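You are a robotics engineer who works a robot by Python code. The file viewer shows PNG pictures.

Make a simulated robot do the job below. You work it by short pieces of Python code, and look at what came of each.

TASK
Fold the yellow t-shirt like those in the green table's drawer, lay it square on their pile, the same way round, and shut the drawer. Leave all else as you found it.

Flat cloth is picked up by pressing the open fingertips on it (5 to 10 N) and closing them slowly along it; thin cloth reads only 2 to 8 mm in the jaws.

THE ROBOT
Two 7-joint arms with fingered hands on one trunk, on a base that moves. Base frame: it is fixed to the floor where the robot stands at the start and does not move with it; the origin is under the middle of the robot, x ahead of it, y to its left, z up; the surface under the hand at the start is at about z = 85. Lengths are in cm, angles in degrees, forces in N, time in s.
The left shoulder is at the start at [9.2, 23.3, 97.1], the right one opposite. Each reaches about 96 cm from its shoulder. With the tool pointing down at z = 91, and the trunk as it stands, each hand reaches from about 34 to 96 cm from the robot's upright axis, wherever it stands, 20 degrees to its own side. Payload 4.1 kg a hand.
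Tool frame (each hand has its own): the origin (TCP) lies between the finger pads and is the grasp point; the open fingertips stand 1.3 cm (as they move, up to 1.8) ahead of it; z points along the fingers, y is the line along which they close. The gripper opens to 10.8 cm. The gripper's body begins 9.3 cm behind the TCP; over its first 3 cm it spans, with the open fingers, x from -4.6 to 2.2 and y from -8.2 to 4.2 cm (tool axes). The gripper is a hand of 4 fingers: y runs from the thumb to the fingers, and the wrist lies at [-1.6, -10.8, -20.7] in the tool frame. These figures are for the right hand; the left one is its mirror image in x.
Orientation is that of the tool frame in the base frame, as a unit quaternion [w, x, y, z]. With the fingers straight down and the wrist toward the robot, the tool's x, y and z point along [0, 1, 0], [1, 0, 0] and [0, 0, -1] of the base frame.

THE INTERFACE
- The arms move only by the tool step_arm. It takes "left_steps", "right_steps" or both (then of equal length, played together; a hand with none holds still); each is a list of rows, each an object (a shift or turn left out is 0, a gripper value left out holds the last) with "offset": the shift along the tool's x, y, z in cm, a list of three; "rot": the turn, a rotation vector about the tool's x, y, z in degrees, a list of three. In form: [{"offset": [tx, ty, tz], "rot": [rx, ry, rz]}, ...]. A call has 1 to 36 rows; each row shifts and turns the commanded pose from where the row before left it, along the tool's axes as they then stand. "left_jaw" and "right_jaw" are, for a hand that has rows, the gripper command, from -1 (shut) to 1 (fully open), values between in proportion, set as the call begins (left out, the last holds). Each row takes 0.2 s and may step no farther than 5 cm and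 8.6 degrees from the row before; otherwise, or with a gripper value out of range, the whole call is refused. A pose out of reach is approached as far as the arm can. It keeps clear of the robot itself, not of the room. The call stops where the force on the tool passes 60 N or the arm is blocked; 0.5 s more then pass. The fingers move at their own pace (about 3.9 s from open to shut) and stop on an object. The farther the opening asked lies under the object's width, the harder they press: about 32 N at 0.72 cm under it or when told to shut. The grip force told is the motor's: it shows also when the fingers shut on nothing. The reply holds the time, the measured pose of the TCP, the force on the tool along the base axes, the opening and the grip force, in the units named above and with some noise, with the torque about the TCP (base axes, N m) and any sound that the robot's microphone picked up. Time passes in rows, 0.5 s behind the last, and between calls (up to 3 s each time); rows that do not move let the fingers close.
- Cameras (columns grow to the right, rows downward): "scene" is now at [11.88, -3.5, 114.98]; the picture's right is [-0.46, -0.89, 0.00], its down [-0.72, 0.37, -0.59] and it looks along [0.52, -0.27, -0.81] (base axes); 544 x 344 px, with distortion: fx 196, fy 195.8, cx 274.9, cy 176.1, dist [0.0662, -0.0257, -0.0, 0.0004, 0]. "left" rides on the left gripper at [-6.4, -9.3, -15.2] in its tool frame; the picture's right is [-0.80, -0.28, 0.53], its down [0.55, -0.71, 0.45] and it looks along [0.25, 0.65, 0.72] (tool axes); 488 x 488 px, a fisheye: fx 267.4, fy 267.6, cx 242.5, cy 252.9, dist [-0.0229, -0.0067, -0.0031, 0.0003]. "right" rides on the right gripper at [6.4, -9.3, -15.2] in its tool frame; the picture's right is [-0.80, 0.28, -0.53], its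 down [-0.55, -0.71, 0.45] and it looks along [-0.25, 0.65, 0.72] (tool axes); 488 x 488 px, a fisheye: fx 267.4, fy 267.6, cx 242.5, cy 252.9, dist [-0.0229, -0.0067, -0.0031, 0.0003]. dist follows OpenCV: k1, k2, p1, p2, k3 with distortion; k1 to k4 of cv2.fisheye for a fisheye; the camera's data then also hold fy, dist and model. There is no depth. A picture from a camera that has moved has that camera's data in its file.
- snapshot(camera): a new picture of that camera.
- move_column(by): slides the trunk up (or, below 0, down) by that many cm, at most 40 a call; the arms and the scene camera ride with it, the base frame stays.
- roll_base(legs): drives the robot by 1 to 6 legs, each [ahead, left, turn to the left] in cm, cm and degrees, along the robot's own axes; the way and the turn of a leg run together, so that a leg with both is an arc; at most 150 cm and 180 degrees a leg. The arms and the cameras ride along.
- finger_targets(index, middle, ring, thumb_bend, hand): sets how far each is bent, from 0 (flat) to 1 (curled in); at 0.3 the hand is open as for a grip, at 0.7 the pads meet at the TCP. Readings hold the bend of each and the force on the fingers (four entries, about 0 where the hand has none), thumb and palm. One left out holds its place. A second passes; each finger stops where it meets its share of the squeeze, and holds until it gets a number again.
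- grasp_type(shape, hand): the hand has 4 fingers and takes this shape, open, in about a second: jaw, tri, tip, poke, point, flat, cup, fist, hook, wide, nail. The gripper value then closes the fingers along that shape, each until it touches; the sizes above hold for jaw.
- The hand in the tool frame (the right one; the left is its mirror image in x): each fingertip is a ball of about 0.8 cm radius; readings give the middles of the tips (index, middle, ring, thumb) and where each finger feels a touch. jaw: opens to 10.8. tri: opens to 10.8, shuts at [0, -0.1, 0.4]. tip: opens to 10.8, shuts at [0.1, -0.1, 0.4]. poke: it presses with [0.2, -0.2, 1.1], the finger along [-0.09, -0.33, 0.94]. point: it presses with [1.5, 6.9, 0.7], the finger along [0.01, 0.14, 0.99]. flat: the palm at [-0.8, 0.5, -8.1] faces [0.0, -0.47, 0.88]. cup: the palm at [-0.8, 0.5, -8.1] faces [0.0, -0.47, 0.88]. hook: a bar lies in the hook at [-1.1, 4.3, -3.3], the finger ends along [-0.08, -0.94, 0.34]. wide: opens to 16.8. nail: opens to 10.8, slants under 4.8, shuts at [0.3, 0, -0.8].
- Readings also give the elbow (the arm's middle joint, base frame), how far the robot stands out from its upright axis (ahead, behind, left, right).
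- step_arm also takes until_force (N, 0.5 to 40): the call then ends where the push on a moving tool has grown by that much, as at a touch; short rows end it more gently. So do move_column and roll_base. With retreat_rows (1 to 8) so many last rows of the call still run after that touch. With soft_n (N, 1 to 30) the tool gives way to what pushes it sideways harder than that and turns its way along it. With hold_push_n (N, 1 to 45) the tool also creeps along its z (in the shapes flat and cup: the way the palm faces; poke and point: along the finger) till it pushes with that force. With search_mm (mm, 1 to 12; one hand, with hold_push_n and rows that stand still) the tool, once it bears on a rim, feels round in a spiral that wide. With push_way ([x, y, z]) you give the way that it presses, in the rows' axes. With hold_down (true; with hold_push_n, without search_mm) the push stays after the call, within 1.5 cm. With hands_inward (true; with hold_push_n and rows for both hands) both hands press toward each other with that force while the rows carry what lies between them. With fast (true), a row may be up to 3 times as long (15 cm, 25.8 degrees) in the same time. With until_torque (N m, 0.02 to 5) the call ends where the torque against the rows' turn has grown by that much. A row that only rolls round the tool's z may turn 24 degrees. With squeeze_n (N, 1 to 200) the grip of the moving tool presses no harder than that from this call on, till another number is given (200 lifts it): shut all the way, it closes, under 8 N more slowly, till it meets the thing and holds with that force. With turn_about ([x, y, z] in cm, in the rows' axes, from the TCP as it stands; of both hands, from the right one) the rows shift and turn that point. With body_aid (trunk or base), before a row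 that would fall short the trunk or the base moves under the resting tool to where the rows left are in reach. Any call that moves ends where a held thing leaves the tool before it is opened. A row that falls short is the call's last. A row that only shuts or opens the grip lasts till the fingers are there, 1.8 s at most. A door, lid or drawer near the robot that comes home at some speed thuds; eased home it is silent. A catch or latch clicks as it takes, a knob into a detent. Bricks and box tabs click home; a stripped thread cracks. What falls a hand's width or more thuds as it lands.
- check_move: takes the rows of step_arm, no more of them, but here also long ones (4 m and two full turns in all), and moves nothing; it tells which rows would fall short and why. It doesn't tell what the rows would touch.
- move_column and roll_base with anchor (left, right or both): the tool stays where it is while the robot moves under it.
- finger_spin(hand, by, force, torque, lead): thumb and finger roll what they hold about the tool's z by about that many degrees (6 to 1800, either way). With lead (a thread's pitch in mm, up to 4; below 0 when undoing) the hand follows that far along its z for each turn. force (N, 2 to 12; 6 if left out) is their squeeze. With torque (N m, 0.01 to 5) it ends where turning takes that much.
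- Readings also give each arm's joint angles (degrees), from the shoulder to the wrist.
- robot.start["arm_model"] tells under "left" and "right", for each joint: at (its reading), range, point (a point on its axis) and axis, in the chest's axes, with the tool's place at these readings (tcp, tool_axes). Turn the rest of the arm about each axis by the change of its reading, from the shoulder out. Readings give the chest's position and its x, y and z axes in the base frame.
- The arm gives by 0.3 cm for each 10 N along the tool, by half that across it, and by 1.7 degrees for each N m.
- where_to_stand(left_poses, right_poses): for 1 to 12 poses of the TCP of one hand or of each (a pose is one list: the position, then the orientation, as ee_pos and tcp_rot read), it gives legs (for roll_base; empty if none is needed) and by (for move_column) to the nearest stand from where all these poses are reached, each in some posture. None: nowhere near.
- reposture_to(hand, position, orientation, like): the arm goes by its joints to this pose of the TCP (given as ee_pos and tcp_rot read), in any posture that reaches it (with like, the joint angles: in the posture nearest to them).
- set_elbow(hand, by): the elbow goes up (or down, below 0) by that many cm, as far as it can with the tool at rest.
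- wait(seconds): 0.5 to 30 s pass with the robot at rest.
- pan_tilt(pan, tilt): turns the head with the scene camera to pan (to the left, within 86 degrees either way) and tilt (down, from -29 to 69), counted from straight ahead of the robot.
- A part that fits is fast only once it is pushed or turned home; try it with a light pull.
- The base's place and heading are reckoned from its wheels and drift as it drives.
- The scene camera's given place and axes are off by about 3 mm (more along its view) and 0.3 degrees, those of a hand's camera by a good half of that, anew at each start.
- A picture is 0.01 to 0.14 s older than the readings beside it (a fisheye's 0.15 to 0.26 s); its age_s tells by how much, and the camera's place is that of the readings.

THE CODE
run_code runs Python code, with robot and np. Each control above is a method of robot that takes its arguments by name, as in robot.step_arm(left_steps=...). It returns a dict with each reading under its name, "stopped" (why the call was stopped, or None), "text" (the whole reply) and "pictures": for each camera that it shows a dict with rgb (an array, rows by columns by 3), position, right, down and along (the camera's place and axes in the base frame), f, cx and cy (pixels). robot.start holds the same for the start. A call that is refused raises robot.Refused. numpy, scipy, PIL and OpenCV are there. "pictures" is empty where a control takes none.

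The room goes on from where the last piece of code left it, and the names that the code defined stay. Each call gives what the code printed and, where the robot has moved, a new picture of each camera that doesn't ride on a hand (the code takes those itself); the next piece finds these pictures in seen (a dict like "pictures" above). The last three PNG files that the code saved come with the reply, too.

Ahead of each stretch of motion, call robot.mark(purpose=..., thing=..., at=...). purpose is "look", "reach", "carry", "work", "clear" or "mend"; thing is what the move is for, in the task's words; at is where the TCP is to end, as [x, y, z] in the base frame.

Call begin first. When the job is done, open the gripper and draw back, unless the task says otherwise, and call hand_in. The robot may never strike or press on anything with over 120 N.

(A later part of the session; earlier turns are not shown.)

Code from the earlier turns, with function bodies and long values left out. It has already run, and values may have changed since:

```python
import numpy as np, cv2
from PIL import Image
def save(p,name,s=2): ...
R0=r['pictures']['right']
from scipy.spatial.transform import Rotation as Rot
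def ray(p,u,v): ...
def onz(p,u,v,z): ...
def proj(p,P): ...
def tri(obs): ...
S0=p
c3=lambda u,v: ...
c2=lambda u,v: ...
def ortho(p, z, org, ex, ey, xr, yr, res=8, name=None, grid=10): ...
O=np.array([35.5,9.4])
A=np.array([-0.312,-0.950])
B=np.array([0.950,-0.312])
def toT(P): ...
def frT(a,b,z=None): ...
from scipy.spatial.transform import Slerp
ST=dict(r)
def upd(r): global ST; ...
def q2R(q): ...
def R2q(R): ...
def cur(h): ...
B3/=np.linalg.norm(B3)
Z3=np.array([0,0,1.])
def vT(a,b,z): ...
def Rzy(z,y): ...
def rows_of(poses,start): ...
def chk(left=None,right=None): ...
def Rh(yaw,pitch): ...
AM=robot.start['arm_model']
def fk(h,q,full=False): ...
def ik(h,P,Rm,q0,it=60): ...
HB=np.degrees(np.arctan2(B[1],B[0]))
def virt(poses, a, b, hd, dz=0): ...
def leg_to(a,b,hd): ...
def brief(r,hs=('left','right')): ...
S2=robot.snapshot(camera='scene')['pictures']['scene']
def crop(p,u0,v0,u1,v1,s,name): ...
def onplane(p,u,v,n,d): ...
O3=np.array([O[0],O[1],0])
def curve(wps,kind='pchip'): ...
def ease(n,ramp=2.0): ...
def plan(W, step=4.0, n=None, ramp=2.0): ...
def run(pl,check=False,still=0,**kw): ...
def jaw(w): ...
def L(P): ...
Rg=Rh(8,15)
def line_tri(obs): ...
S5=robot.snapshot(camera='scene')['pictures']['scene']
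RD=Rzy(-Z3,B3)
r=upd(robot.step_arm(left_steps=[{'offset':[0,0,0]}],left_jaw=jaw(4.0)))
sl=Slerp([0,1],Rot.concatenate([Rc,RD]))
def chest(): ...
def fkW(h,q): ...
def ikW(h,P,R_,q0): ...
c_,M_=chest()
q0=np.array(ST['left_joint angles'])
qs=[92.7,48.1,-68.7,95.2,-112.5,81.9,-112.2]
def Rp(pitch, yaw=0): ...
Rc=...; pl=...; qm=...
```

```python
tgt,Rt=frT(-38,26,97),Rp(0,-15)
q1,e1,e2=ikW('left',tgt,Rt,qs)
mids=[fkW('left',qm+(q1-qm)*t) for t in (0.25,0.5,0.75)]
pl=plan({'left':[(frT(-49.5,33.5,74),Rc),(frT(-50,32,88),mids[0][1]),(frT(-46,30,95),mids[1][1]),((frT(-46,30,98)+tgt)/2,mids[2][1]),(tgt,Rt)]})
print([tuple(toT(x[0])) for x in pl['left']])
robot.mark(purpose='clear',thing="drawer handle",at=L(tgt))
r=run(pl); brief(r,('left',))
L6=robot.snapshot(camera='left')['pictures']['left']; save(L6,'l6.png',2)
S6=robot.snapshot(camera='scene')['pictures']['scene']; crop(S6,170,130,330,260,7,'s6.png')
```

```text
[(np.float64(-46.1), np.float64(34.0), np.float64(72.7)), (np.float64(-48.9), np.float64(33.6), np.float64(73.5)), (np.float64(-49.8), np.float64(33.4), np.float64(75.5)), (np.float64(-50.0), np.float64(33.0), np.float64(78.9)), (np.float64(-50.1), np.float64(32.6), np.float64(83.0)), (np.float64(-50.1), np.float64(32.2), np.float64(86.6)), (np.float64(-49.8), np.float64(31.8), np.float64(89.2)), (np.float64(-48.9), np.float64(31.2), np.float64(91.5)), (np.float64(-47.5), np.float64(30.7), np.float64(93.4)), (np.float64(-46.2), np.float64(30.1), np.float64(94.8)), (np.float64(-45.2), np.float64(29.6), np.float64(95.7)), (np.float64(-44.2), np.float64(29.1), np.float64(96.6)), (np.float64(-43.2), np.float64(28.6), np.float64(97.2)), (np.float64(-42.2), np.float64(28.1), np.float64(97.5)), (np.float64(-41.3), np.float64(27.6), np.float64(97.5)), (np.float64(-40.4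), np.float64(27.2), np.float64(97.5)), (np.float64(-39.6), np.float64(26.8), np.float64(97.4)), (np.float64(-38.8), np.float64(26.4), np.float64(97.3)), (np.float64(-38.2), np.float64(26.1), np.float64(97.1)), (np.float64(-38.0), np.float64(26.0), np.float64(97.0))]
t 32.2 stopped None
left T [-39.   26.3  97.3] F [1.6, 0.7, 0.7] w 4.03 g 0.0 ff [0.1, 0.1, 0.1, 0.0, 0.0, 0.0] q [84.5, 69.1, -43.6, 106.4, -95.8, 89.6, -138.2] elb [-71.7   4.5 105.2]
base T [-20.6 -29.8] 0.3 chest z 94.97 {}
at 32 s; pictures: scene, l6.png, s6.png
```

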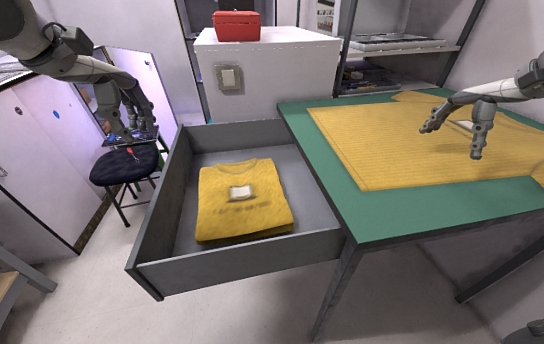

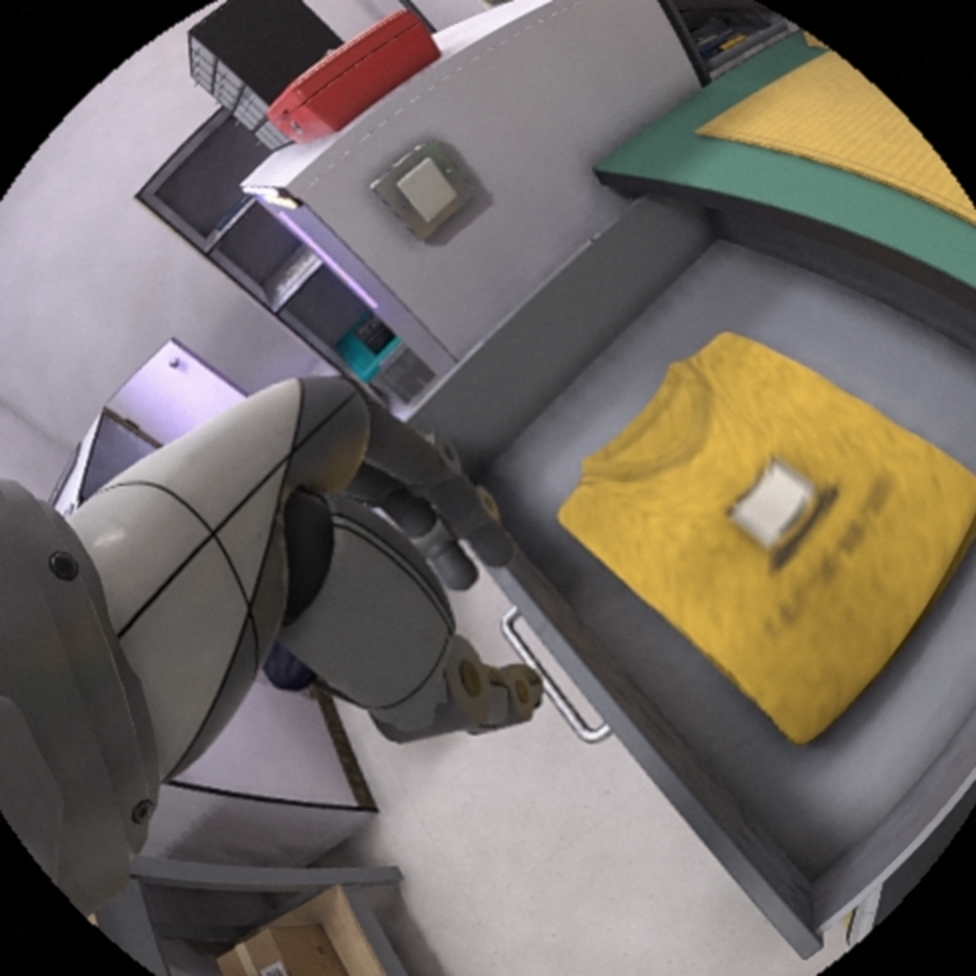

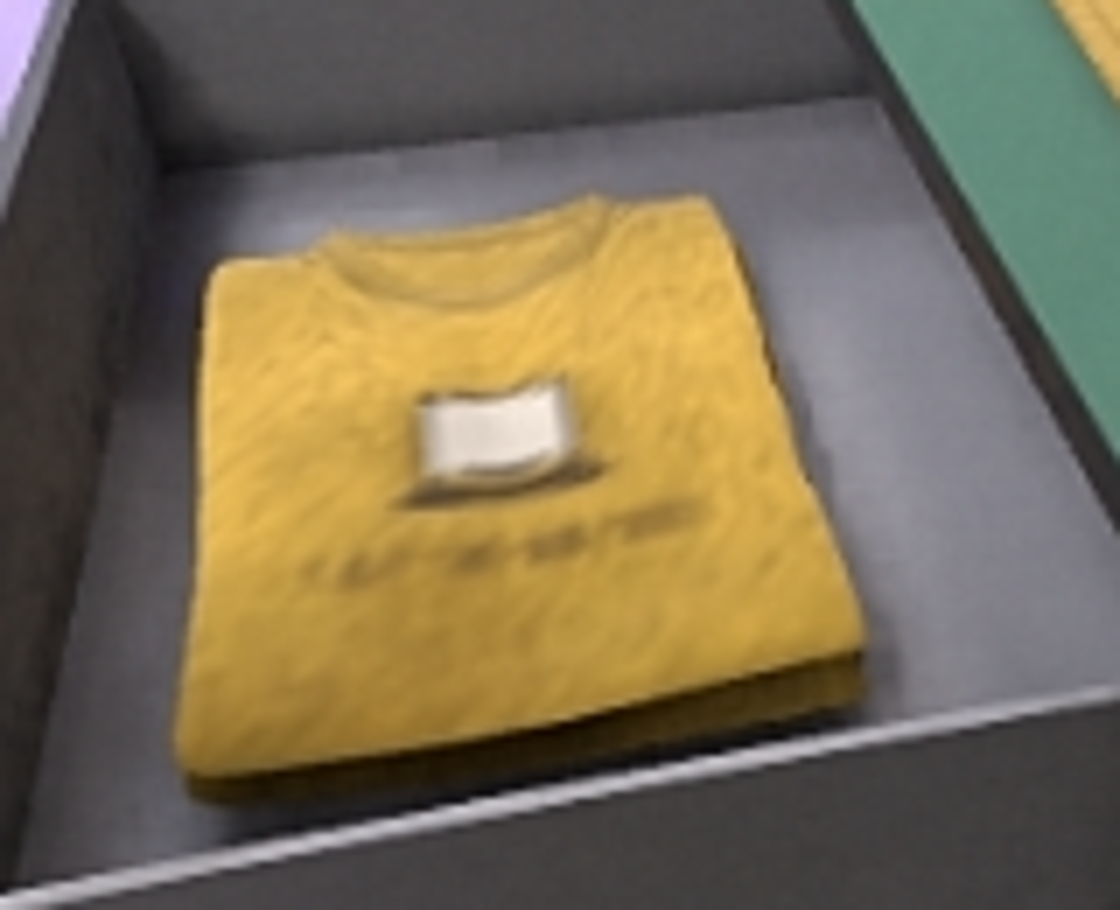

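```python
c7=lambda u,v:(170+(u+.5)/7-.5,130+(v+.5)/7-.5)
for n,o in dict(FL=[(S6,*c7(215,266)),(L6,*c2(560,516))],FR=[(S6,*c7(708,200)),(L6,*c2(724,333))],NL=[(S6,*c7(182,765)),(L6,*c2(798,742))],colL=[(S6,*c7(335,232)),(L6,*c2(584,461))],colR=[(S6,*c7(592,197)),(L6,*c2(672,365))],scr=[(S6,*c7(495,435)),(L6,*c2(773,505))],floorFL=[(S6,*c7(160,168)),(L6,*c2(490,466))],wallNL=[(S6,*c3(408,797)),(L6,*c2(822,925))]).items():
    X,e=tri(o); print(n,toT(X),e)
i1=ortho(L6,72,O,A,B,(-45,0),(3,66),res=13,grid=5); i2=ortho(S6,72,O,A,B,(-45,0),(3,66),res=13,grid=5)
Image.fromarray(np.hstack([i1,i2])).save('o1.png')
print(r['text'][:700])
```

```text
FL [-34.6  46.9  71.5] [0.19, 0.19]
FR [-7.3 49.2 70.1] [0.4, 0.4]
NL [-33.6  16.7  70.4] [0.17, 0.17]
colL [-28.7  50.9  70. ] [0.24, 0.24]
colR [-13.9  51.8  69.6] [0.34, 0.34]
scr [-20.9  32.   70.4] [0.19, 0.19]
floorFL [-36.8  55.2  73.7] [1.0, 1.0]
wallNL [-39.9   6.2  80.9] [0.2, 0.2]
t: 32.2
left_ee_pos: [72.62, 38.26, 97.33]
left_tcp_rot: [-0.002, 0.878, 0.479, -0.003]
left_wrist_force: [1.6, 0.7, 0.7]
left_moment: [0.17, 0.34, -0.24]
left_width: 4.03
left_grip_force: 0.0
left_shape: jaw
left_bend: [0.56, 0.56, 0.55, 0.55]
left_finger forces: [0.1, 0.1, 0.1, 0.0, 0.0, 0.0]
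left_fingertips: [[-0.78, 2.7, 0.43], [0.95, 2.67, 0.4], [2.77, 2.82, 0.04], [0.17, -2.88, 0.31]]
left_joint angles: [84.5, 69.1, -43.6, 106.4, -95.8, 89.6, -138.2]
left_elbow: [62.1, 76.1, 105.2]
right_ee_pos: [42.33, -22.57, 92.47]
right_tcp_rot: [-0.001, 0.809, 0.588, 0.001]
right_wrist_force: [0.1, 1.4, 0.7]
right_moment: [-0.21, 0.29, -0.11]
right_width: 10.78
right_grip_force: 0.0
right_shape: j
at 32 s; pictures: o1.png
```

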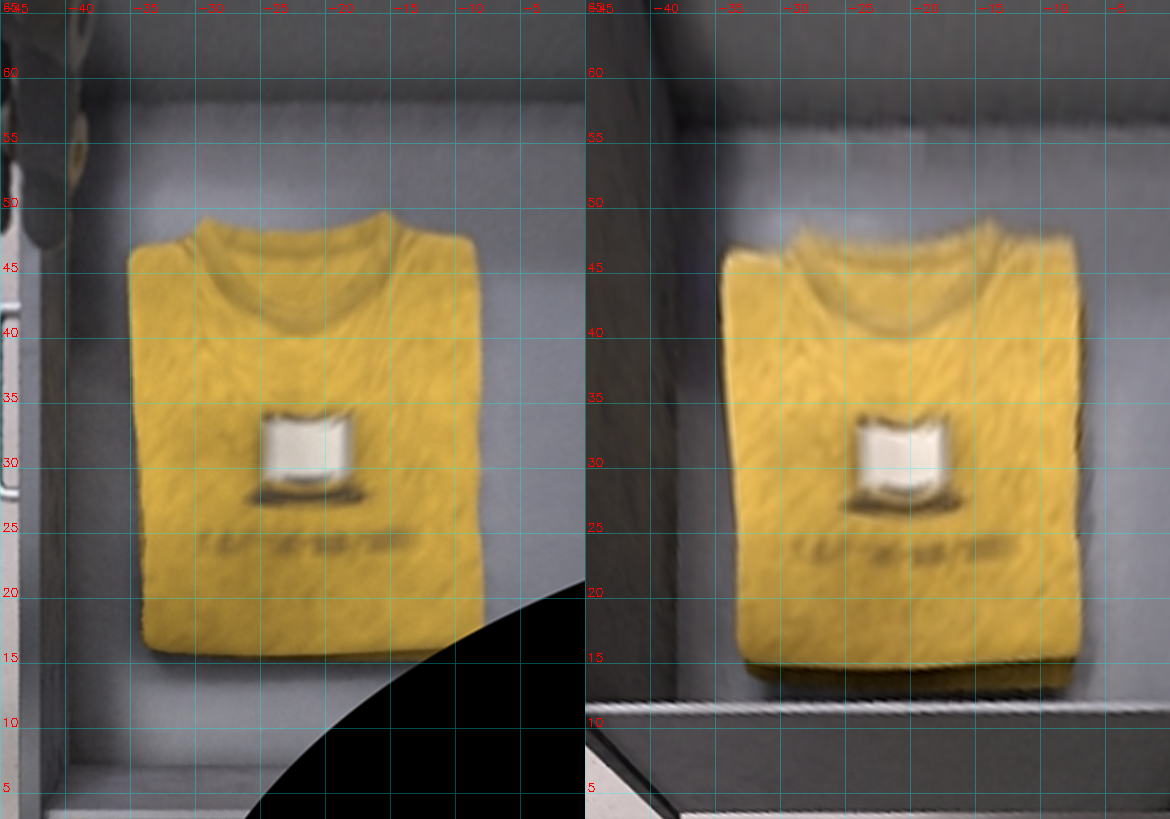

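```python
print('wall',[toT(onz(S2,*c3(*uv),0)) for uv in [(1255,738),(1490,985)]],[toT(onz(S0,*c3(*uv),0)) for uv in [(1078,590),(1120,680)]])
print('leg',toT(onz(S2,*c3(1378,908),0)))
for n,o in dict(shelfL=[(S2,*c3(1026,170)),(R0,*c2(597,118))]).items():
    X,e=tri(o); print(n,toT(X),e)
print('shelf',[toT(onplane(S2,*c3(*uv),B3,O3@B3+73)) for uv in [(1026,170),(1380,148),(1020,283),(1022,115)]])
i1=ortho(R0,85.2,O,A,B,(0,90),(-5,78),res=10,grid=5); i2=ortho(S6,85.2,O,A,B,(0,90),(-5,78),res=10,grid=5)
Image.fromarray(i1).save('o1.png');Image.fromarray(i2).save('o2.png')
```

```text
wall [array([84.3, 33.6,  0. ]), array([ 88.9, -10.8,  -0. ])] [array([85.6, 38.5,  0. ]), array([85.2, 17.6,  0. ])]
leg [81.   2.1  0. ]
shelfL [ 28.4  73.5 100.8] [0.03, 0.03]
shelf [array([ 28.2,  73. , 100.8]), array([ 85.4,  73. , 101. ]), array([31. , 73. , 85.6]), array([ 26. ,  73. , 107.1])]
at 32 s; pictures: o1.png, o2.png
```

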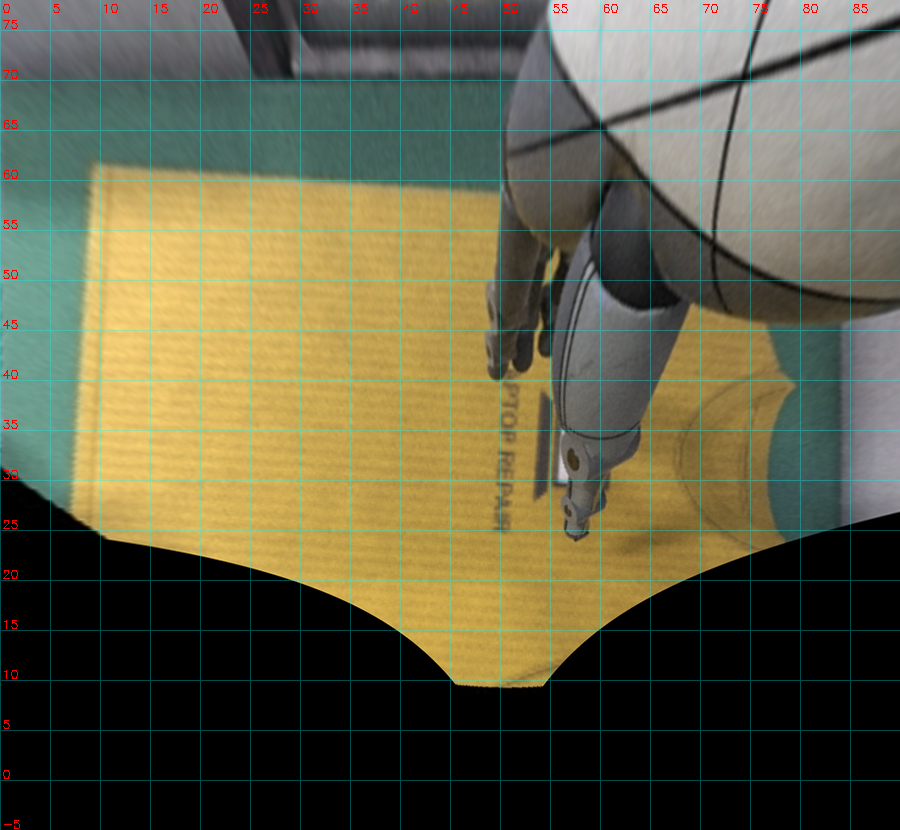

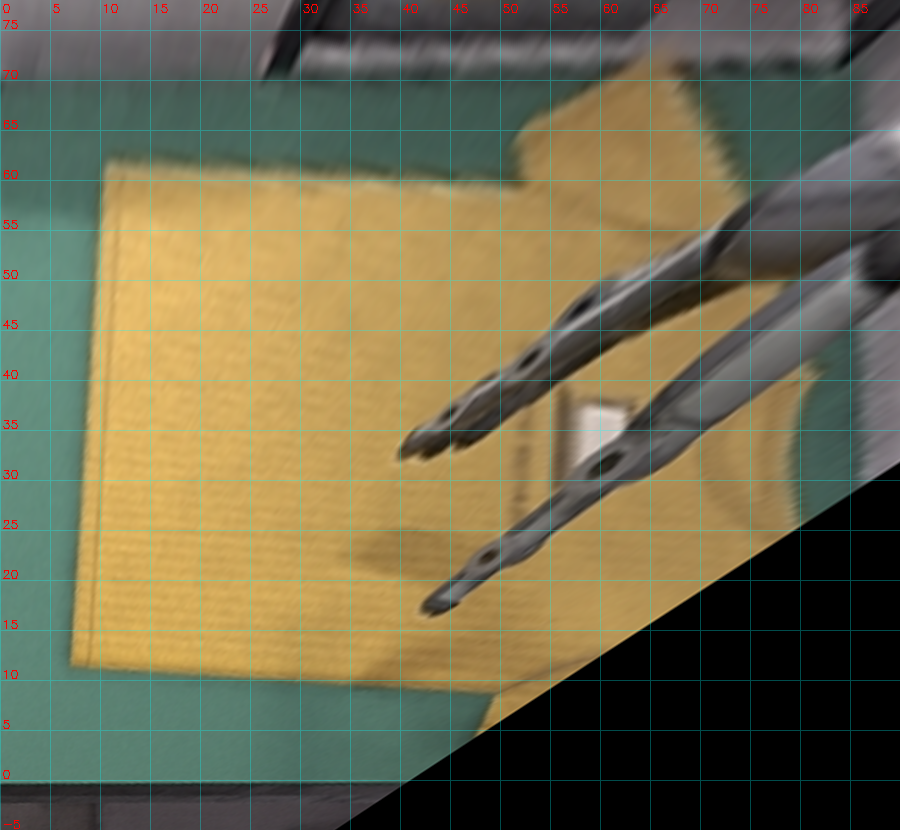

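```python
c=chk(right=[(cur('right')[0]+5*B3,cur('right')[1])]); print(c)
def chestAt(a,b,hd,dz):
    th=np.radians(HB+hd); M=Rot.from_euler('z',th).as_matrix()
    return frT(a,b,94.9+dz)+M@np.array([0.4,-0.2,0]),M
def family(h,P,R_,stand,nseed=24,seed=0):
    c,M=chestAt(*stand); rng=np.random.default_rng(seed); rg=np.array(AM[h]['range']); out=[]
    for k in range(nseed):
        q0_=rg[:,0]+(rg[:,1]-rg[:,0])*rng.uniform(0.1,0.9,7)
        q,e1,e2=ik(h,M.T@(P-c),M.T@R_.as_matrix(),q0_,it=35)
        if e1<0.2 and e2<0.5:
            pts=fk(h,q,True)[2]@M.T+c
            out.append((q.round(0),toT(pts[3]),toT(pts[4])))
    return out
import time; t0=time.time()
stand=(20,-33,8,15)
for nm,P,R_ in [('grab',frT(74,46,85.5),Rp(0)),('high',frT(69,63,139),Rp(55)),('low',frT(69,8,87),Rp(25))]:
    f=family('right',P,R_,stand); print(nm,len(f))
    for x in sorted(f,key=lambda x:x[1][0])[::2]: print('  ',x[0],x[1])
print(time.time()-t0)
```

```text
{'stopped': None, 'text': 'every row is in reach\nright fingertips at the last pose, as now bent (base frame): [[53.1, -25.0, 92.2], [52.6, -26.9, 92.2], [52.1, -28.6, 92.6], [41.0, -22.8, 92.4]]', 'every row is in reach': '', 'right fingertips at the last pose, as now bent (base frame)': [[53.1, -25.0, 92.2], [52.6, -26.9, 92.2], [52.1, -28.6, 92.6], [41.0, -22.8, 92.4]], 'pictures': {}}
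grab 12
   [ 87.  27. 125.  71. 123.  67.  94.] [ 46.6  17.5 111.1]
   [ 57.  28.  51.  59.  -3. -87. -34.] [52.2 13.1 96. ]
   [ 40.  45.  12.  67.  36. -81.  -6.] [63.7  5.8 93.4]
   [ 38.  52.   2.  68.  45. -76.   0.] [66.9  4.  95.1]
   [  89.   77. -137.   56.  -13.   25.  142.] [ 69.9   4.6 119.2]
   [  72.   80. -100.   50.  -48.   34.  159.] [ 72.1   3.1 114.6]
high 0
low 7
   [   7.   12.   86.  129. -123.  108.  139.] [ 52.8 -15.7  73.5]
   [ 100.   52.  129.  128.  -57. -110. -152.] [ 59.2  11.9 122.9]
   [ -28.   29.   59.  127. -110.   67.  162.] [ 64.8 -36.8  81.6]
   [ -64.   60.   47.  126. -111.   22. -170.] [ 76.2 -42.9 106.5]
0.6530356407165527
at 32 s; pictures: scene
```

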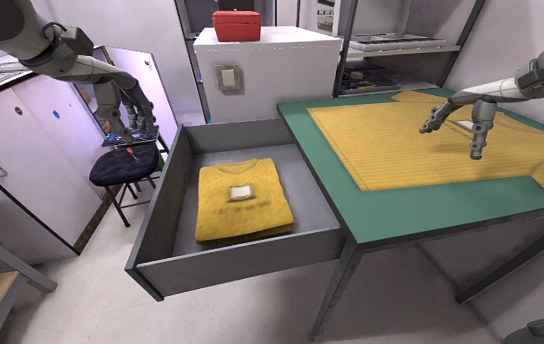

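```python
def seq(a0,a1,bg,bh,bl,ph,pl_,zh=139,yaw=0):
    return [(frT(a0,bg,100),Rp(0,yaw*0)),(frT(a0,bg,85.7),Rp(0,-3.7)),(frT((a0+a1)/2,(bg+bh)/2,112),Rp(ph/2,yaw)),(frT(a1,bh,zh),Rp(ph,yaw)),
            (frT(a1,bh*0.66+bl*0.34,zh-15),Rp(ph*.66+pl_*.34,yaw)),(frT(a1,bh*.34+bl*.66,zh-33),Rp(ph*.34+pl_*.66,yaw)),(frT(a1,bl,87.5),Rp(pl_,yaw))]
for stand in [(22,-28,0,35),(22,-28,8,35),(25,-28,5,28),(25,-31,5,35),(28,-30,0,30),(22,-30,8,25)]:
    sl_=virt(seq(11.5,7.5,49.5,59,4,45,20),*stand); sr_=virt(seq(74,70,45.5,59,4,45,20),*stand)
    c=chk(left=sl_,right=sr_); print(stand,[x[:170] for x in c['text'].split('\n') if 'fingertips' not in x])
```

```text
(22, -28, 0, 35) ["left hand would fall short: row 7 (row 7: the arm would meet the robot's body; short by 3.3 cm and 1.0 degrees; another posture of the arm reaches the last pose; with bod", 'right hand would fall short: row 1, 2, 3, 4, 5 (row 1: joint 1, 2 at its end (1 is at the shoulder); short by 8.4 cm and 0.0 degrees; another posture of the arm reaches t']
(22, -28, 8, 35) ['right hand would fall short: row 1, 2, 3 (row 1: joint 1 at its end (1 is at the shoulder); short by 5.5 cm and 1.0 degrees; another posture of the arm reaches the last p']
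(25, -28, 5, 28) ['left hand would fall short: row 6, 7 (row 6: joint 4 at its end (1 is at the shoulder); short by 1.9 cm and 1.0 degrees; the last pose is in reach with the trunk moved by', 'right hand would fall short: row 1, 2, 3, 4 (row 1: joint 1, 2 at its end (1 is at the shoulder); short by 1.1 cm and 0.0 degrees; another posture of the arm reaches the ']
(25, -31, 5, 35) ['right hand would fall short: row 1, 2, 3, 4, 5 (row 1: joint 1, 2 at its end (1 is at the shoulder); short by 7.4 cm and 1.0 degrees; another posture of the arm reaches t']
(28, -30, 0, 30) ['left hand would fall short: row 6, 7 (row 6: joint 4 at its end (1 is at the shoulder); short by 1.8 cm and 1.0 degrees; the last pose is in reach with the trunk moved by', 'right hand would fall short: row 1, 2, 3, 4, 7 (row 1: joint 1, 2 at its end (1 is at the shoulder); short by 7.4 cm and 0.0 degrees; another posture of the arm reaches t']
(22, -30, 8, 25) ["left hand would fall short: row 7 (row 7: the arm would meet the robot's body; short by 18.5 cm and 6.0 degrees; the last pose is in reach with the trunk moved by 5.0 cm;", 'right hand would fall short: row 2, 3, 5 (row 2: joint 1, 2 at its end (1 is at the shoulder); short by 14.2 cm and 3.0 degrees; another posture of the arm reaches the la']
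at 32 s; pictures: scene
```

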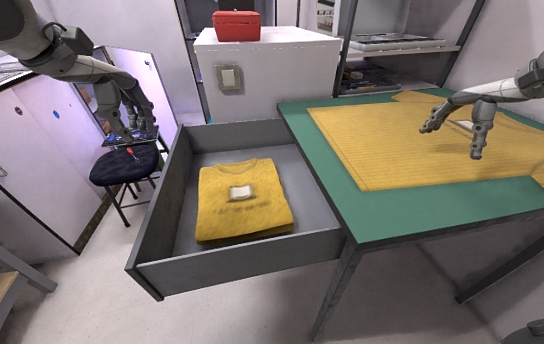

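```python
def track(h,poses,q0,cM=None,w=None,k=0.0,sub=2):
    c,M=cM or chest(); q=np.array(q0,float); rg=np.array(AM[h]['range']); mid=rg.mean(1); half=(rg[:,1]-rg[:,0])/2
    Wi=np.diag(1/np.array(w if w is not None else np.ones(7),float)); out=[]
    for P,R_ in poses:
        Pl=M.T@(P-c); Rl=M.T@R_.as_matrix()
        for it in range(6):
            p_,Rr,pts,axs=fk(h,q,True)
            e=np.r_[Pl-p_,20*Rot.from_matrix(Rl@Rr.T).as_rotvec()]
            J=np.r_[np.cross(axs,p_-pts).T,20*axs.T]
            Jp=Wi@J.T@np.linalg.inv(J@Wi@J.T+0.5*np.eye(6)); u=(q-mid)/half
            dq=Jp@e+(np.eye(7)-Jp@J)@(-k*u**3)*(it<2)
            q=np.clip(q+np.degrees(np.clip(dq,-.2,.2)),rg[:,0]+1,rg[:,1]-1)
        p_,Rr,pts,axs=fk(h,q,True)
        out.append((q.copy(),np.linalg.norm(Pl-p_),pts@M.T+c))
    return out
def dense(wps,step=3.0):
    Ps,Rs,d=curve(wps); s=np.r_[0,np.cumsum(d)]; u=np.linspace(0,s[-1],int(s[-1]/step)+2)
    P=np.stack([np.interp(u,s,Ps[:,i]) for i in range(3)],1); R_=Slerp(s,Rs)(u); return [(P[i],R_[i]) for i in range(len(u))]
# test against what the arm did on the way to the handle, and on the way up
for k in (0,0.02,0.05,0.1):
    o=track('left',dense([(frT(-26.6,35.3,84.6),Rp(0)),(frT(-11,33.6,74.6),Rg)]),qs,k=k); print(k,o[-1][0].round(0),'obs [63 35 -74 71 -147 -50 -136]')
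    o=track('left',pl['left'],q0,k=k); print(k,o[-1][0].round(0),'obs [84 69 -44 106 -96 90 -138]')
```

```text
0 [  57.   33.  -62.   73. -163.  -46. -126.] obs [63 35 -74 71 -147 -50 -136]
0 [ 151.   67. -141.  108.  -62.   38. -148.] obs [84 69 -44 106 -96 90 -138]
0.02 [  57.   33.  -62.   73. -163.  -46. -126.] obs [63 35 -74 71 -147 -50 -136]
0.02 [ 148.   69. -136.  108.  -66.   41. -145.] obs [84 69 -44 106 -96 90 -138]
0.05 [  57.   33.  -62.   73. -163.  -46. -126.] obs [63 35 -74 71 -147 -50 -136]
0.05 [ 144.   71. -129.  108.  -70.   46. -143.] obs [84 69 -44 106 -96 90 -138]
0.1 [  60.   34.  -68.   71. -155.  -48. -131.] obs [63 35 -74 71 -147 -50 -136]
0.1 [ 136.   74. -118.  108.  -74.   51. -140.] obs [84 69 -44 106 -96 90 -138]
at 32 s; pictures: none, as the robot has not moved
```

```python
def margin(h,q):
    rg=np.array(AM[h]['range']); m=np.minimum(q-rg[:,0],rg[:,1]-q); return int(m.min()),int(m.argmin())+1
for stand in [(24,-30,5,35),(28,-30,0,32),(28,-30,8,32),(32,-30,5,32)]:
    print(stand)
    for h,sq in [('left',seq(11.5,7.5,49.5,59,4,45,20)),('right',seq(74,70,45.5,59,4,45,20))]:
        cM=chestAt(*stand)
        f=[x for x in family(h,*sq[0],stand,nseed=50) if x[0][5]<0 and abs(x[0][2])<80]
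        f=sorted(f,key=lambda x:x[0][2])
        for x in f[::max(1,len(f)//3)]:
            o=track(h,dense(sq,5),x[0],cM,k=0.1)
            print(' ',h,x[0],'err',round(max(y[1] for y in o),1),'margin',min(margin(h,y[0]) for y in o),'elb a max',max(toT(y[2][3])[0] for y in o),'elb z min',min(toT(y[2][3])[2] for y in o),'end',o[-1][0].round(0))
```

```text
(24, -30, 5, 35)
  left [ 70.  30. -71.  76.  44. -64.  64.] err 0.0 margin (2, 4) elb a max -8.5 elb z min 100.9 end [  3.  45. -79. 134. -45. -80.  83.]
  left [ 53.   6. -24.  69.  11. -80.  31.] err 0.0 margin (4, 4) elb a max -0.7 elb z min 95.0 end [-17.  32. -57. 134. -45. -64.  61.]
  left [ 53.  -4.  -8.  66.  -2. -80.  20.] err 0.0 margin (4, 4) elb a max 4.7 elb z min 93.1 end [-23.  26. -51. 134. -43. -59.  52.]
  right [ 52.  77. -66.  84.  69. -39.  35.] err 0.0 margin (13, 1) elb a max 85.7 elb z min 115.7 end [-53.  49.  -0. 122. -26. -14.  73.]
  right [ 31.  45.   0.  79.  40. -76.   6.] err 0.0 margin (5, 4) elb a max 76.6 elb z min 102.3 end [-47.  27.  13. 134.  31. -32.   3.]
  right [ 35.  34.  15.  77.  28. -83.  -5.] err 0.0 margin (4, 4) elb a max 70.5 elb z min 97.5 end [-42.  16.  21. 135.  41. -43. -12.]
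  right [ 49.  17.  46.  72.  -1. -88. -31.] err 0.0 margin (3, 4) elb a max 53.6 elb z min 91.7 end [-22.  -7.  47. 137.  49. -73. -38.]
(28, -30, 0, 32)
  left [ 70.  44. -72.  86.  48. -64.  65.] err 4.7 margin (1, 4) elb a max -10.3 elb z min 103.1 end [ -2.  56. -74. 142. -46. -79.  88.]
  left [ 50.  17. -22.  80.  17. -86.  32.] err 4.0 margin (1, 4) elb a max -1.3 elb z min 94.1 end [-26.  37. -47. 141. -42. -62.  59.]
  left [ 51.  -2.   5.  75.  -6. -87.  10.] err 4.0 margin (1, 4) elb a max 9.8 elb z min 89.4 end [-35.  20. -36. 142. -34. -54.  37.]
  right [ 43.  57. -32.  84.  53. -65.  26.] err 0.0 margin (3, 4) elb a max 88.0 elb z min 108.4 end [-46.  47.  -5. 135.  -6. -29.  47.]
  right [ 41.  30.   7.  79.  26. -86.   0.] err 1.0 margin (1, 4) elb a max 75.2 elb z min 95.0 end [-40.  23.   8. 141.  24. -44.   4.]
  right [ 43.  23.  16.  78.  18. -88.  -7.] err 1.7 margin (1, 4) elb a max 70.7 elb z min 92.4 end [-38.  17.  13. 142.  29. -50.  -4.]
  right [ 68.   3.  68.  69. -27. -83. -44.] err 2.0 margin (1, 2) elb a max 50.2 elb z min 91.7 end [  16.  -22.   77.  143.   36. -105.  -59.]
(28, -30, 8, 32)
  left [ 72.  30. -69.  76.  47. -65.  58.] err 1.6 margin (1, 4) elb a max -7.1 elb z min 100.7 end [  4.  51. -76. 140. -40. -77.  81.]
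  left [ 57.  11. -30.  70.  20. -80.  33.] err 1.0 margin (1, 4) elb a max -0.8 elb z min 94.7 end [-13.  39. -57. 140. -38. -67.  61.]
  left [ 56.  -3.  -8.  65.   2. -82.  17.] err 0.8 margin (1, 4) elb a max 6.2 elb z min 90.9 end [-21.  29. -47. 140. -34. -61.  45.]
  right [ 52.  83. -66.  92.  65. -42.  43.] err 0.0 margin (11, 4) elb a max 88.5 elb z min 119.2 end [ -1. 102. -87. 127. -67. -62. 151.]
  right [ 28.  51.  -2.  88.  43. -78.  16.] err 1.7 margin (1, 4) elb a max 82.6 elb z min 101.8 end [-53.  27.  10. 140.  17. -32.  17.]
  right [ 33.  35.  16.  86.  27. -89.  -0.] err 3.2 margin (1, 4) elb a max 74.8 elb z min 95.3 end [-48.  16.  17. 143.  31. -42.  -2.]
  right [ 50.  15.  49.  80.  -6. -94. -30.] err 4.2 margin (1, 4) elb a max 54.1 elb z min 88.7 end [-20. -14.  52. 143.  47. -80. -37.]
(32, -30, 5, 32)
  left [ 71.  40. -72.  81.  50. -61.  59.] err 3.1 margin (1, 4) elb a max -7.0 elb z min 105.4 end [ -2.  60. -69. 141. -42. -70.  87.]
  left [ 53.  14. -22.  74.  18. -83.  27.] err 3.1 margin (1, 4) elb a max 1.7 elb z min 95.0 end [-25.  39. -42. 141. -33. -57.  54.]
  left [ 53.  -2.   3.  70.  -2. -84.   9.] err 3.2 margin (1, 4) elb a max 10.8 elb z min 90.3 end [-31.  24. -33. 143. -24. -53.  33.]
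  right [ 57.  77. -69.  94.  60. -46.  49.] err 0.0 margin (6, 4) elb a max 93.7 elb z min 118.1 end [-26.  92. -53. 132. -59. -55. 132.]
  right [ 33.  48. -10.  90.  41. -79.  21.] err 2.9 margin (1, 4) elb a max 86.8 elb z min 102.8 end [-50.  34.  -3. 140.  -4. -33.  36.]
  right [ 38.  24.  17.  86.  17. -92.  -3.] err 5.3 margin (1, 4) elb a max 73.7 elb z min 92.6 end [-45.  16.   7. 143.  18. -44.   5.]
  right [ 54.   7.  49.  80. -12. -92. -30.] err 6.5 margin (1, 4) elb a max 55.1 elb z min 89.2 end [-23. -18.  39. 143.  38. -77. -37.]
at 32 s; pictures: none, as the robot has not moved
```

```python
for stand in [(24,-27,0,40),(24,-27,5,40)]:
    print(stand)
    for h,sq in [('left',seq(11.5,5,49.5,61,6,45,15)),('right',seq(74,67.5,45.5,61,6,45,15))]:
        cM=chestAt(*stand)
        f=[x for x in family(h,*sq[0],stand,nseed=50) if x[0][5]<0 and abs(x[0][2])<60]
        f=sorted(f,key=lambda x:x[0][2])
        for x in f[::max(1,len(f)//3)]:
            o=track(h,dense(sq,5),x[0],cM,k=0.1)
            print(' ',h,x[0],'err',round(max(y[1] for y in o),1),'margin',min(margin(h,y[0]) for y in o),'elb a max',max(toT(y[2][3])[0] for y in o),'elb z min',min(toT(y[2][3])[2] for y in o),'end',o[-1][0].round(0))
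# hover postures, as seen from the present stand with the trunk 40 higher
st_now=(-20.6,-29.8,0.3,40); cM=chestAt(*st_now)
HOV={'left':(frT(-20.6+11.5-24,-29.8+27+42,102),Rp(0,-3)),'right':(frT(-20.6+67-24,-29.8+27+40,102),Rp(0,-3))}
QH={}
for h,seed_ in [('left',[45,12,-25,75,15,-80,30]),('right',[25,40,5,85,35,-76,5])]:
    c,M=cM; P,R_=HOV[h]; q,e1,e2=ik(h,M.T@(P-c),M.T@R_.as_matrix(),seed_); QH[h]=q; print(h,q.round(0),round(e1,2),toT(fk(h,q,True)[2][3]@M.T+c))
    qa=np.array(ST[h+'_joint angles'])
    for t in np.linspace(0,1,7):
        p_,Rr,pts,_=fk(h,qa+(q-qa)*t,True); print('   ',toT(M@p_+c),'elb',toT(M@pts[3]+c))
```

```text
(24, -27, 0, 40)
  left [ 51.  29. -51.  84.  27. -74.  56.] err 0.0 margin (4, 4) elb a max -8.8 elb z min 105.8 end [-15.  45. -61. 130. -44. -66.  79.]
  left [ 41.   2. -12.  78.  -1. -81.  23.] err 0.0 margin (4, 4) elb a max 2.7 elb z min 98.8 end [-31.  26. -41. 130. -40. -52.  52.]
  left [ 42.  -4.  -4.  76.  -8. -81.  17.] err 0.0 margin (4, 4) elb a max 6.0 elb z min 97.9 end [-33.  22. -39. 130. -38. -50.  47.]
  left [ 44. -12.   9.  75. -17. -78.   7.] err 0.0 margin (4, 4) elb a max 10.9 elb z min 97.0 end [-36.  17. -36. 130. -35. -47.  40.]
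  right [ 43.  67. -53.  83.  59. -45.  32.] err 0.0 margin (14, 4) elb a max 84.9 elb z min 116.8 end [-42.  51. -13. 121. -19. -22.  63.]
  right [ 30.  42.  -8.  80.  40. -70.   8.] err 0.0 margin (9, 4) elb a max 76.0 elb z min 107.1 end [-41.  33.  -1. 128.  14. -32.  17.]
  right [ 33.  28.  11.  77.  26. -79.  -6.] err 0.0 margin (8, 4) elb a max 68.6 elb z min 101.6 end [-39.  21.   7. 131.  27. -41.  -3.]
  right [ 41.  16.  32.  74.   9. -83. -23.] err 0.0 margin (7, 4) elb a max 58.8 elb z min 97.7 end [-34.   7.  18. 132.  35. -54. -21.]
(24, -27, 5, 40)
  left [ 55.  23. -54.  79.  28. -71.  55.] err 0.0 margin (6, 4) elb a max -7.3 elb z min 104.9 end [-10.  43. -64. 129. -41. -66.  76.]
  left [ 46.   6. -27.  74.   9. -78.  33.] err 0.0 margin (7, 4) elb a max -1.5 elb z min 100.6 end [-21.  33. -51. 129. -39. -58.  60.]
  left [ 45.  -2. -15.  72.  -0. -78.  24.] err 0.0 margin (7, 4) elb a max 2.5 elb z min 99.0 end [-25.  28. -47. 129. -38. -55.  53.]
  left [ 45.  -7.  -7.  70.  -7. -78.  18.] err 0.0 margin (7, 4) elb a max 5.6 elb z min 98.2 end [-27.  25. -44. 129. -37. -53.  49.]
  right [ 23.  51.  -9.  84.  45. -66.  14.] err 0.0 margin (8, 4) elb a max 78.1 elb z min 109.7 end [-47.  32.   1. 128.  12. -28.  21.]
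  right [ 25.  39.   6.  83.  35. -75.   3.] err 0.0 margin (7, 4) elb a max 72.9 elb z min 104.8 end [-45.  24.   7. 130.  24. -34.   4.]
  right [ 29.  30.  18.  81.  25. -81.  -8.] err 0.0 margin (6, 4) elb a max 67.6 elb z min 101.3 end [-43.  16.  14. 132.  32. -42.  -9.]
  right [ 42.  15.  45.  77.   3. -86. -31.] err 0.0 margin (5, 4) elb a max 53.8 elb z min 96.8 end [-31.  -3.  32. 134.  41. -61. -32.]
left [ 37.  20. -33. 101.  15. -89.  42.] 0.0 [-53.3   3.8 107.9]
    [-39.   26.1 137.6] elb [-71.6   4.6 145.2]
    [-22.3  22.9 141.7] elb [-69.3   8.  139.7]
    [-17.2  24.4 153.1] elb [-66.8  10.1 133.4]
    [-23.3  35.5 157.5] elb [-63.9  10.6 126.6]
    [-32.   47.9 145.5] elb [-60.7   9.7 119.9]
    [-35.5  50.  122.6] elb [-57.2   7.4 113.5]
    [-33.1  39.2 102. ] elb [-53.3   3.8 107.9]
right [ 23.  42.  -9. 101.  33. -79.  24.] 0.0 [ 27.3  -5.2 110.1]
    [ 28.3  16.4 132.8] elb [ 28.6 -26.4 163.6]
    [ 25.5  27.1 134.6] elb [ 35.5 -22.8 156. ]
    [ 26.5  35.  136.7] elb [ 39.8 -18.9 146.8]
    [ 30.5  40.  134.7] elb [ 41.1 -14.8 136.9]
    [ 33.6  42.2 126.5] elb [ 39.3 -11.  126.9]
    [ 31.3  41.3 114. ] elb [ 34.5  -7.7 117.7]
    [ 22.4  37.2 102. ] elb [ 27.3  -5.2 110.1]
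at 32 s; pictures: none, as the robot has not moved
```

```python
robot.mark(purpose='reach',thing="yellow t-shirt",at=L(frT(11.5,49.5,86)))
r=upd(robot.move_column(by=40)); brief(r)
for h in ('left','right'):
    P,R_=HOV[h]
    r=upd(robot.reposture_to(hand=h,position=L(P),orientation=R2q(R_),like=[float(x) for x in QH[h]])); brief(r,(h,))
print(r['stands out'])
for stand in [(24,-27,0,0),(24,-27,4,0),(24,-29,4,0),(26,-28,2,0)]:
    sl_=virt(seq(11.5,5,49.5,61,6,45,15),*stand); sr_=virt(seq(74,67.5,45.5,61,6,45,15),*stand)
    c=chk(left=sl_,right=sr_); print(stand,[x[:170] for x in c['text'].split('\n') if 'fingertips' not in x])
```

```text
t 37.5 stopped None
left T [-39.1  26.3 137.3] F [0.5, -0.5, 1.1] w 4.03 g 0.1 ff [0.0, 0.1, 0.0, 0.0, 0.0, 0.0] q [84.8, 69.3, -43.9, 106.5, -95.6, 89.5, -138.3] elb [-71.7   4.3 145.3]
right T [ 28.3  16.5 132.4] F [0.0, 0.6, -1.6] w 10.78 g 0.0 ff [0.1, 0.0, 0.1, 0.0, 0.1, 0.0] q [20.0, 142.1, -41.5, 112.7, -32.0, 29.6, 160.7] elb [ 28.5 -26.6 163.5]
base T [-20.6 -29.8] 0.3 chest z 134.84 {}
t 42.6 stopped None
left T [-33.1  39.3 102. ] F [-0.7, -1.9, 0.9] w 4.03 g 0.0 ff [0.0, 0.0, 0.1, 0.0, 0.0, 0.1] q [37.1, 19.6, -32.1, 100.8, 14.3, -89.5, 41.4] elb [-53.    3.5 107.6]
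base T [-20.6 -29.8] 0.3 chest z 134.87 {}
t 46.4 stopped None
right T [ 22.5  37.3 101.9] F [-0.4, -0.7, -0.6] w 10.78 g 0.1 ff [0.0, 0.0, 0.0, 0.0, 0.0, 0.0] q [22.7, 42.2, -8.9, 101.5, 32.7, -79.4, 24.2] elb [ 27.3  -5.5 110.1]
base T [-20.6 -29.8] 0.3 chest z 134.88 {}
[76.0, 29.0, 40.0, 56.0]
(24, -27, 0, 0) ['every row is in reach']
(24, -27, 4, 0) ['every row is in reach']
(24, -29, 4, 0) ['every row is in reach']
(26, -28, 2, 0) ['every row is in reach']
at 46 s; pictures: scene
```

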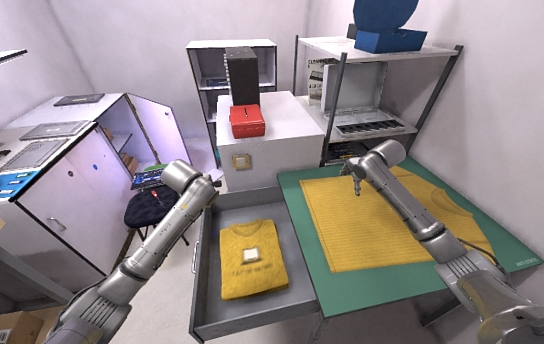

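```python
S7=seen['scene']
lg=leg_to(24,-28,2); print(lg)
r=upd(robot.roll_base(legs=[lg])); brief(r); print(r['stands out'])
r=upd(robot.pan_tilt(pan=-17,tilt=55))
S8=robot.snapshot(camera='scene')['pictures']['scene']; save(S8,'s8.png',3)
L8=robot.snapshot(camera='left')['pictures']['left']; R8=robot.snapshot(camera='right')['pictures']['right']
def two(p1,p2,name,s=2):
    im=Image.fromarray(np.hstack([p1['rgb'],p2['rgb']]).astype(np.uint8)); im.resize((int(im.width*s),int(im.height*s)),Image.LANCZOS).save(name)
two(L8,R8,'h.png',1.6)
ortho(S8,85.2,O,A,B,(-5,90),(-8,78),res=11,grid=5,name='o1.png');
```

```text
[0.9634699701747749, -44.6327710579816, 1.7187310226410553]
t 49.7 stopped None
left T [  9.6  40.8 102. ] F [0.8, 0.4, 0.9] w 4.03 g 0.1 ff [0.0, 0.1, 0.0, 0.0, 0.0, 0.0] q [37.0, 19.5, -32.2, 101.1, 14.2, -89.8, 41.5] elb [ -9.3   4.4 107.6]
right T [ 65.3  40.7 101.8] F [-0.4, 0.4, 0.1] w 10.78 g 0.0 ff [0.1, 0.1, 0.0, 0.0, 0.1, 0.0] q [22.8, 42.2, -8.9, 101.4, 32.9, -79.3, 24.1] elb [ 71.3  -1.8 110.1]
base T [ 24.2 -27.7] 2.2 chest z 134.88 {}
[76.0, 29.0, 40.0, 56.0]
at 51 s; pictures: scene, s8.png, h.png, o1.png
```

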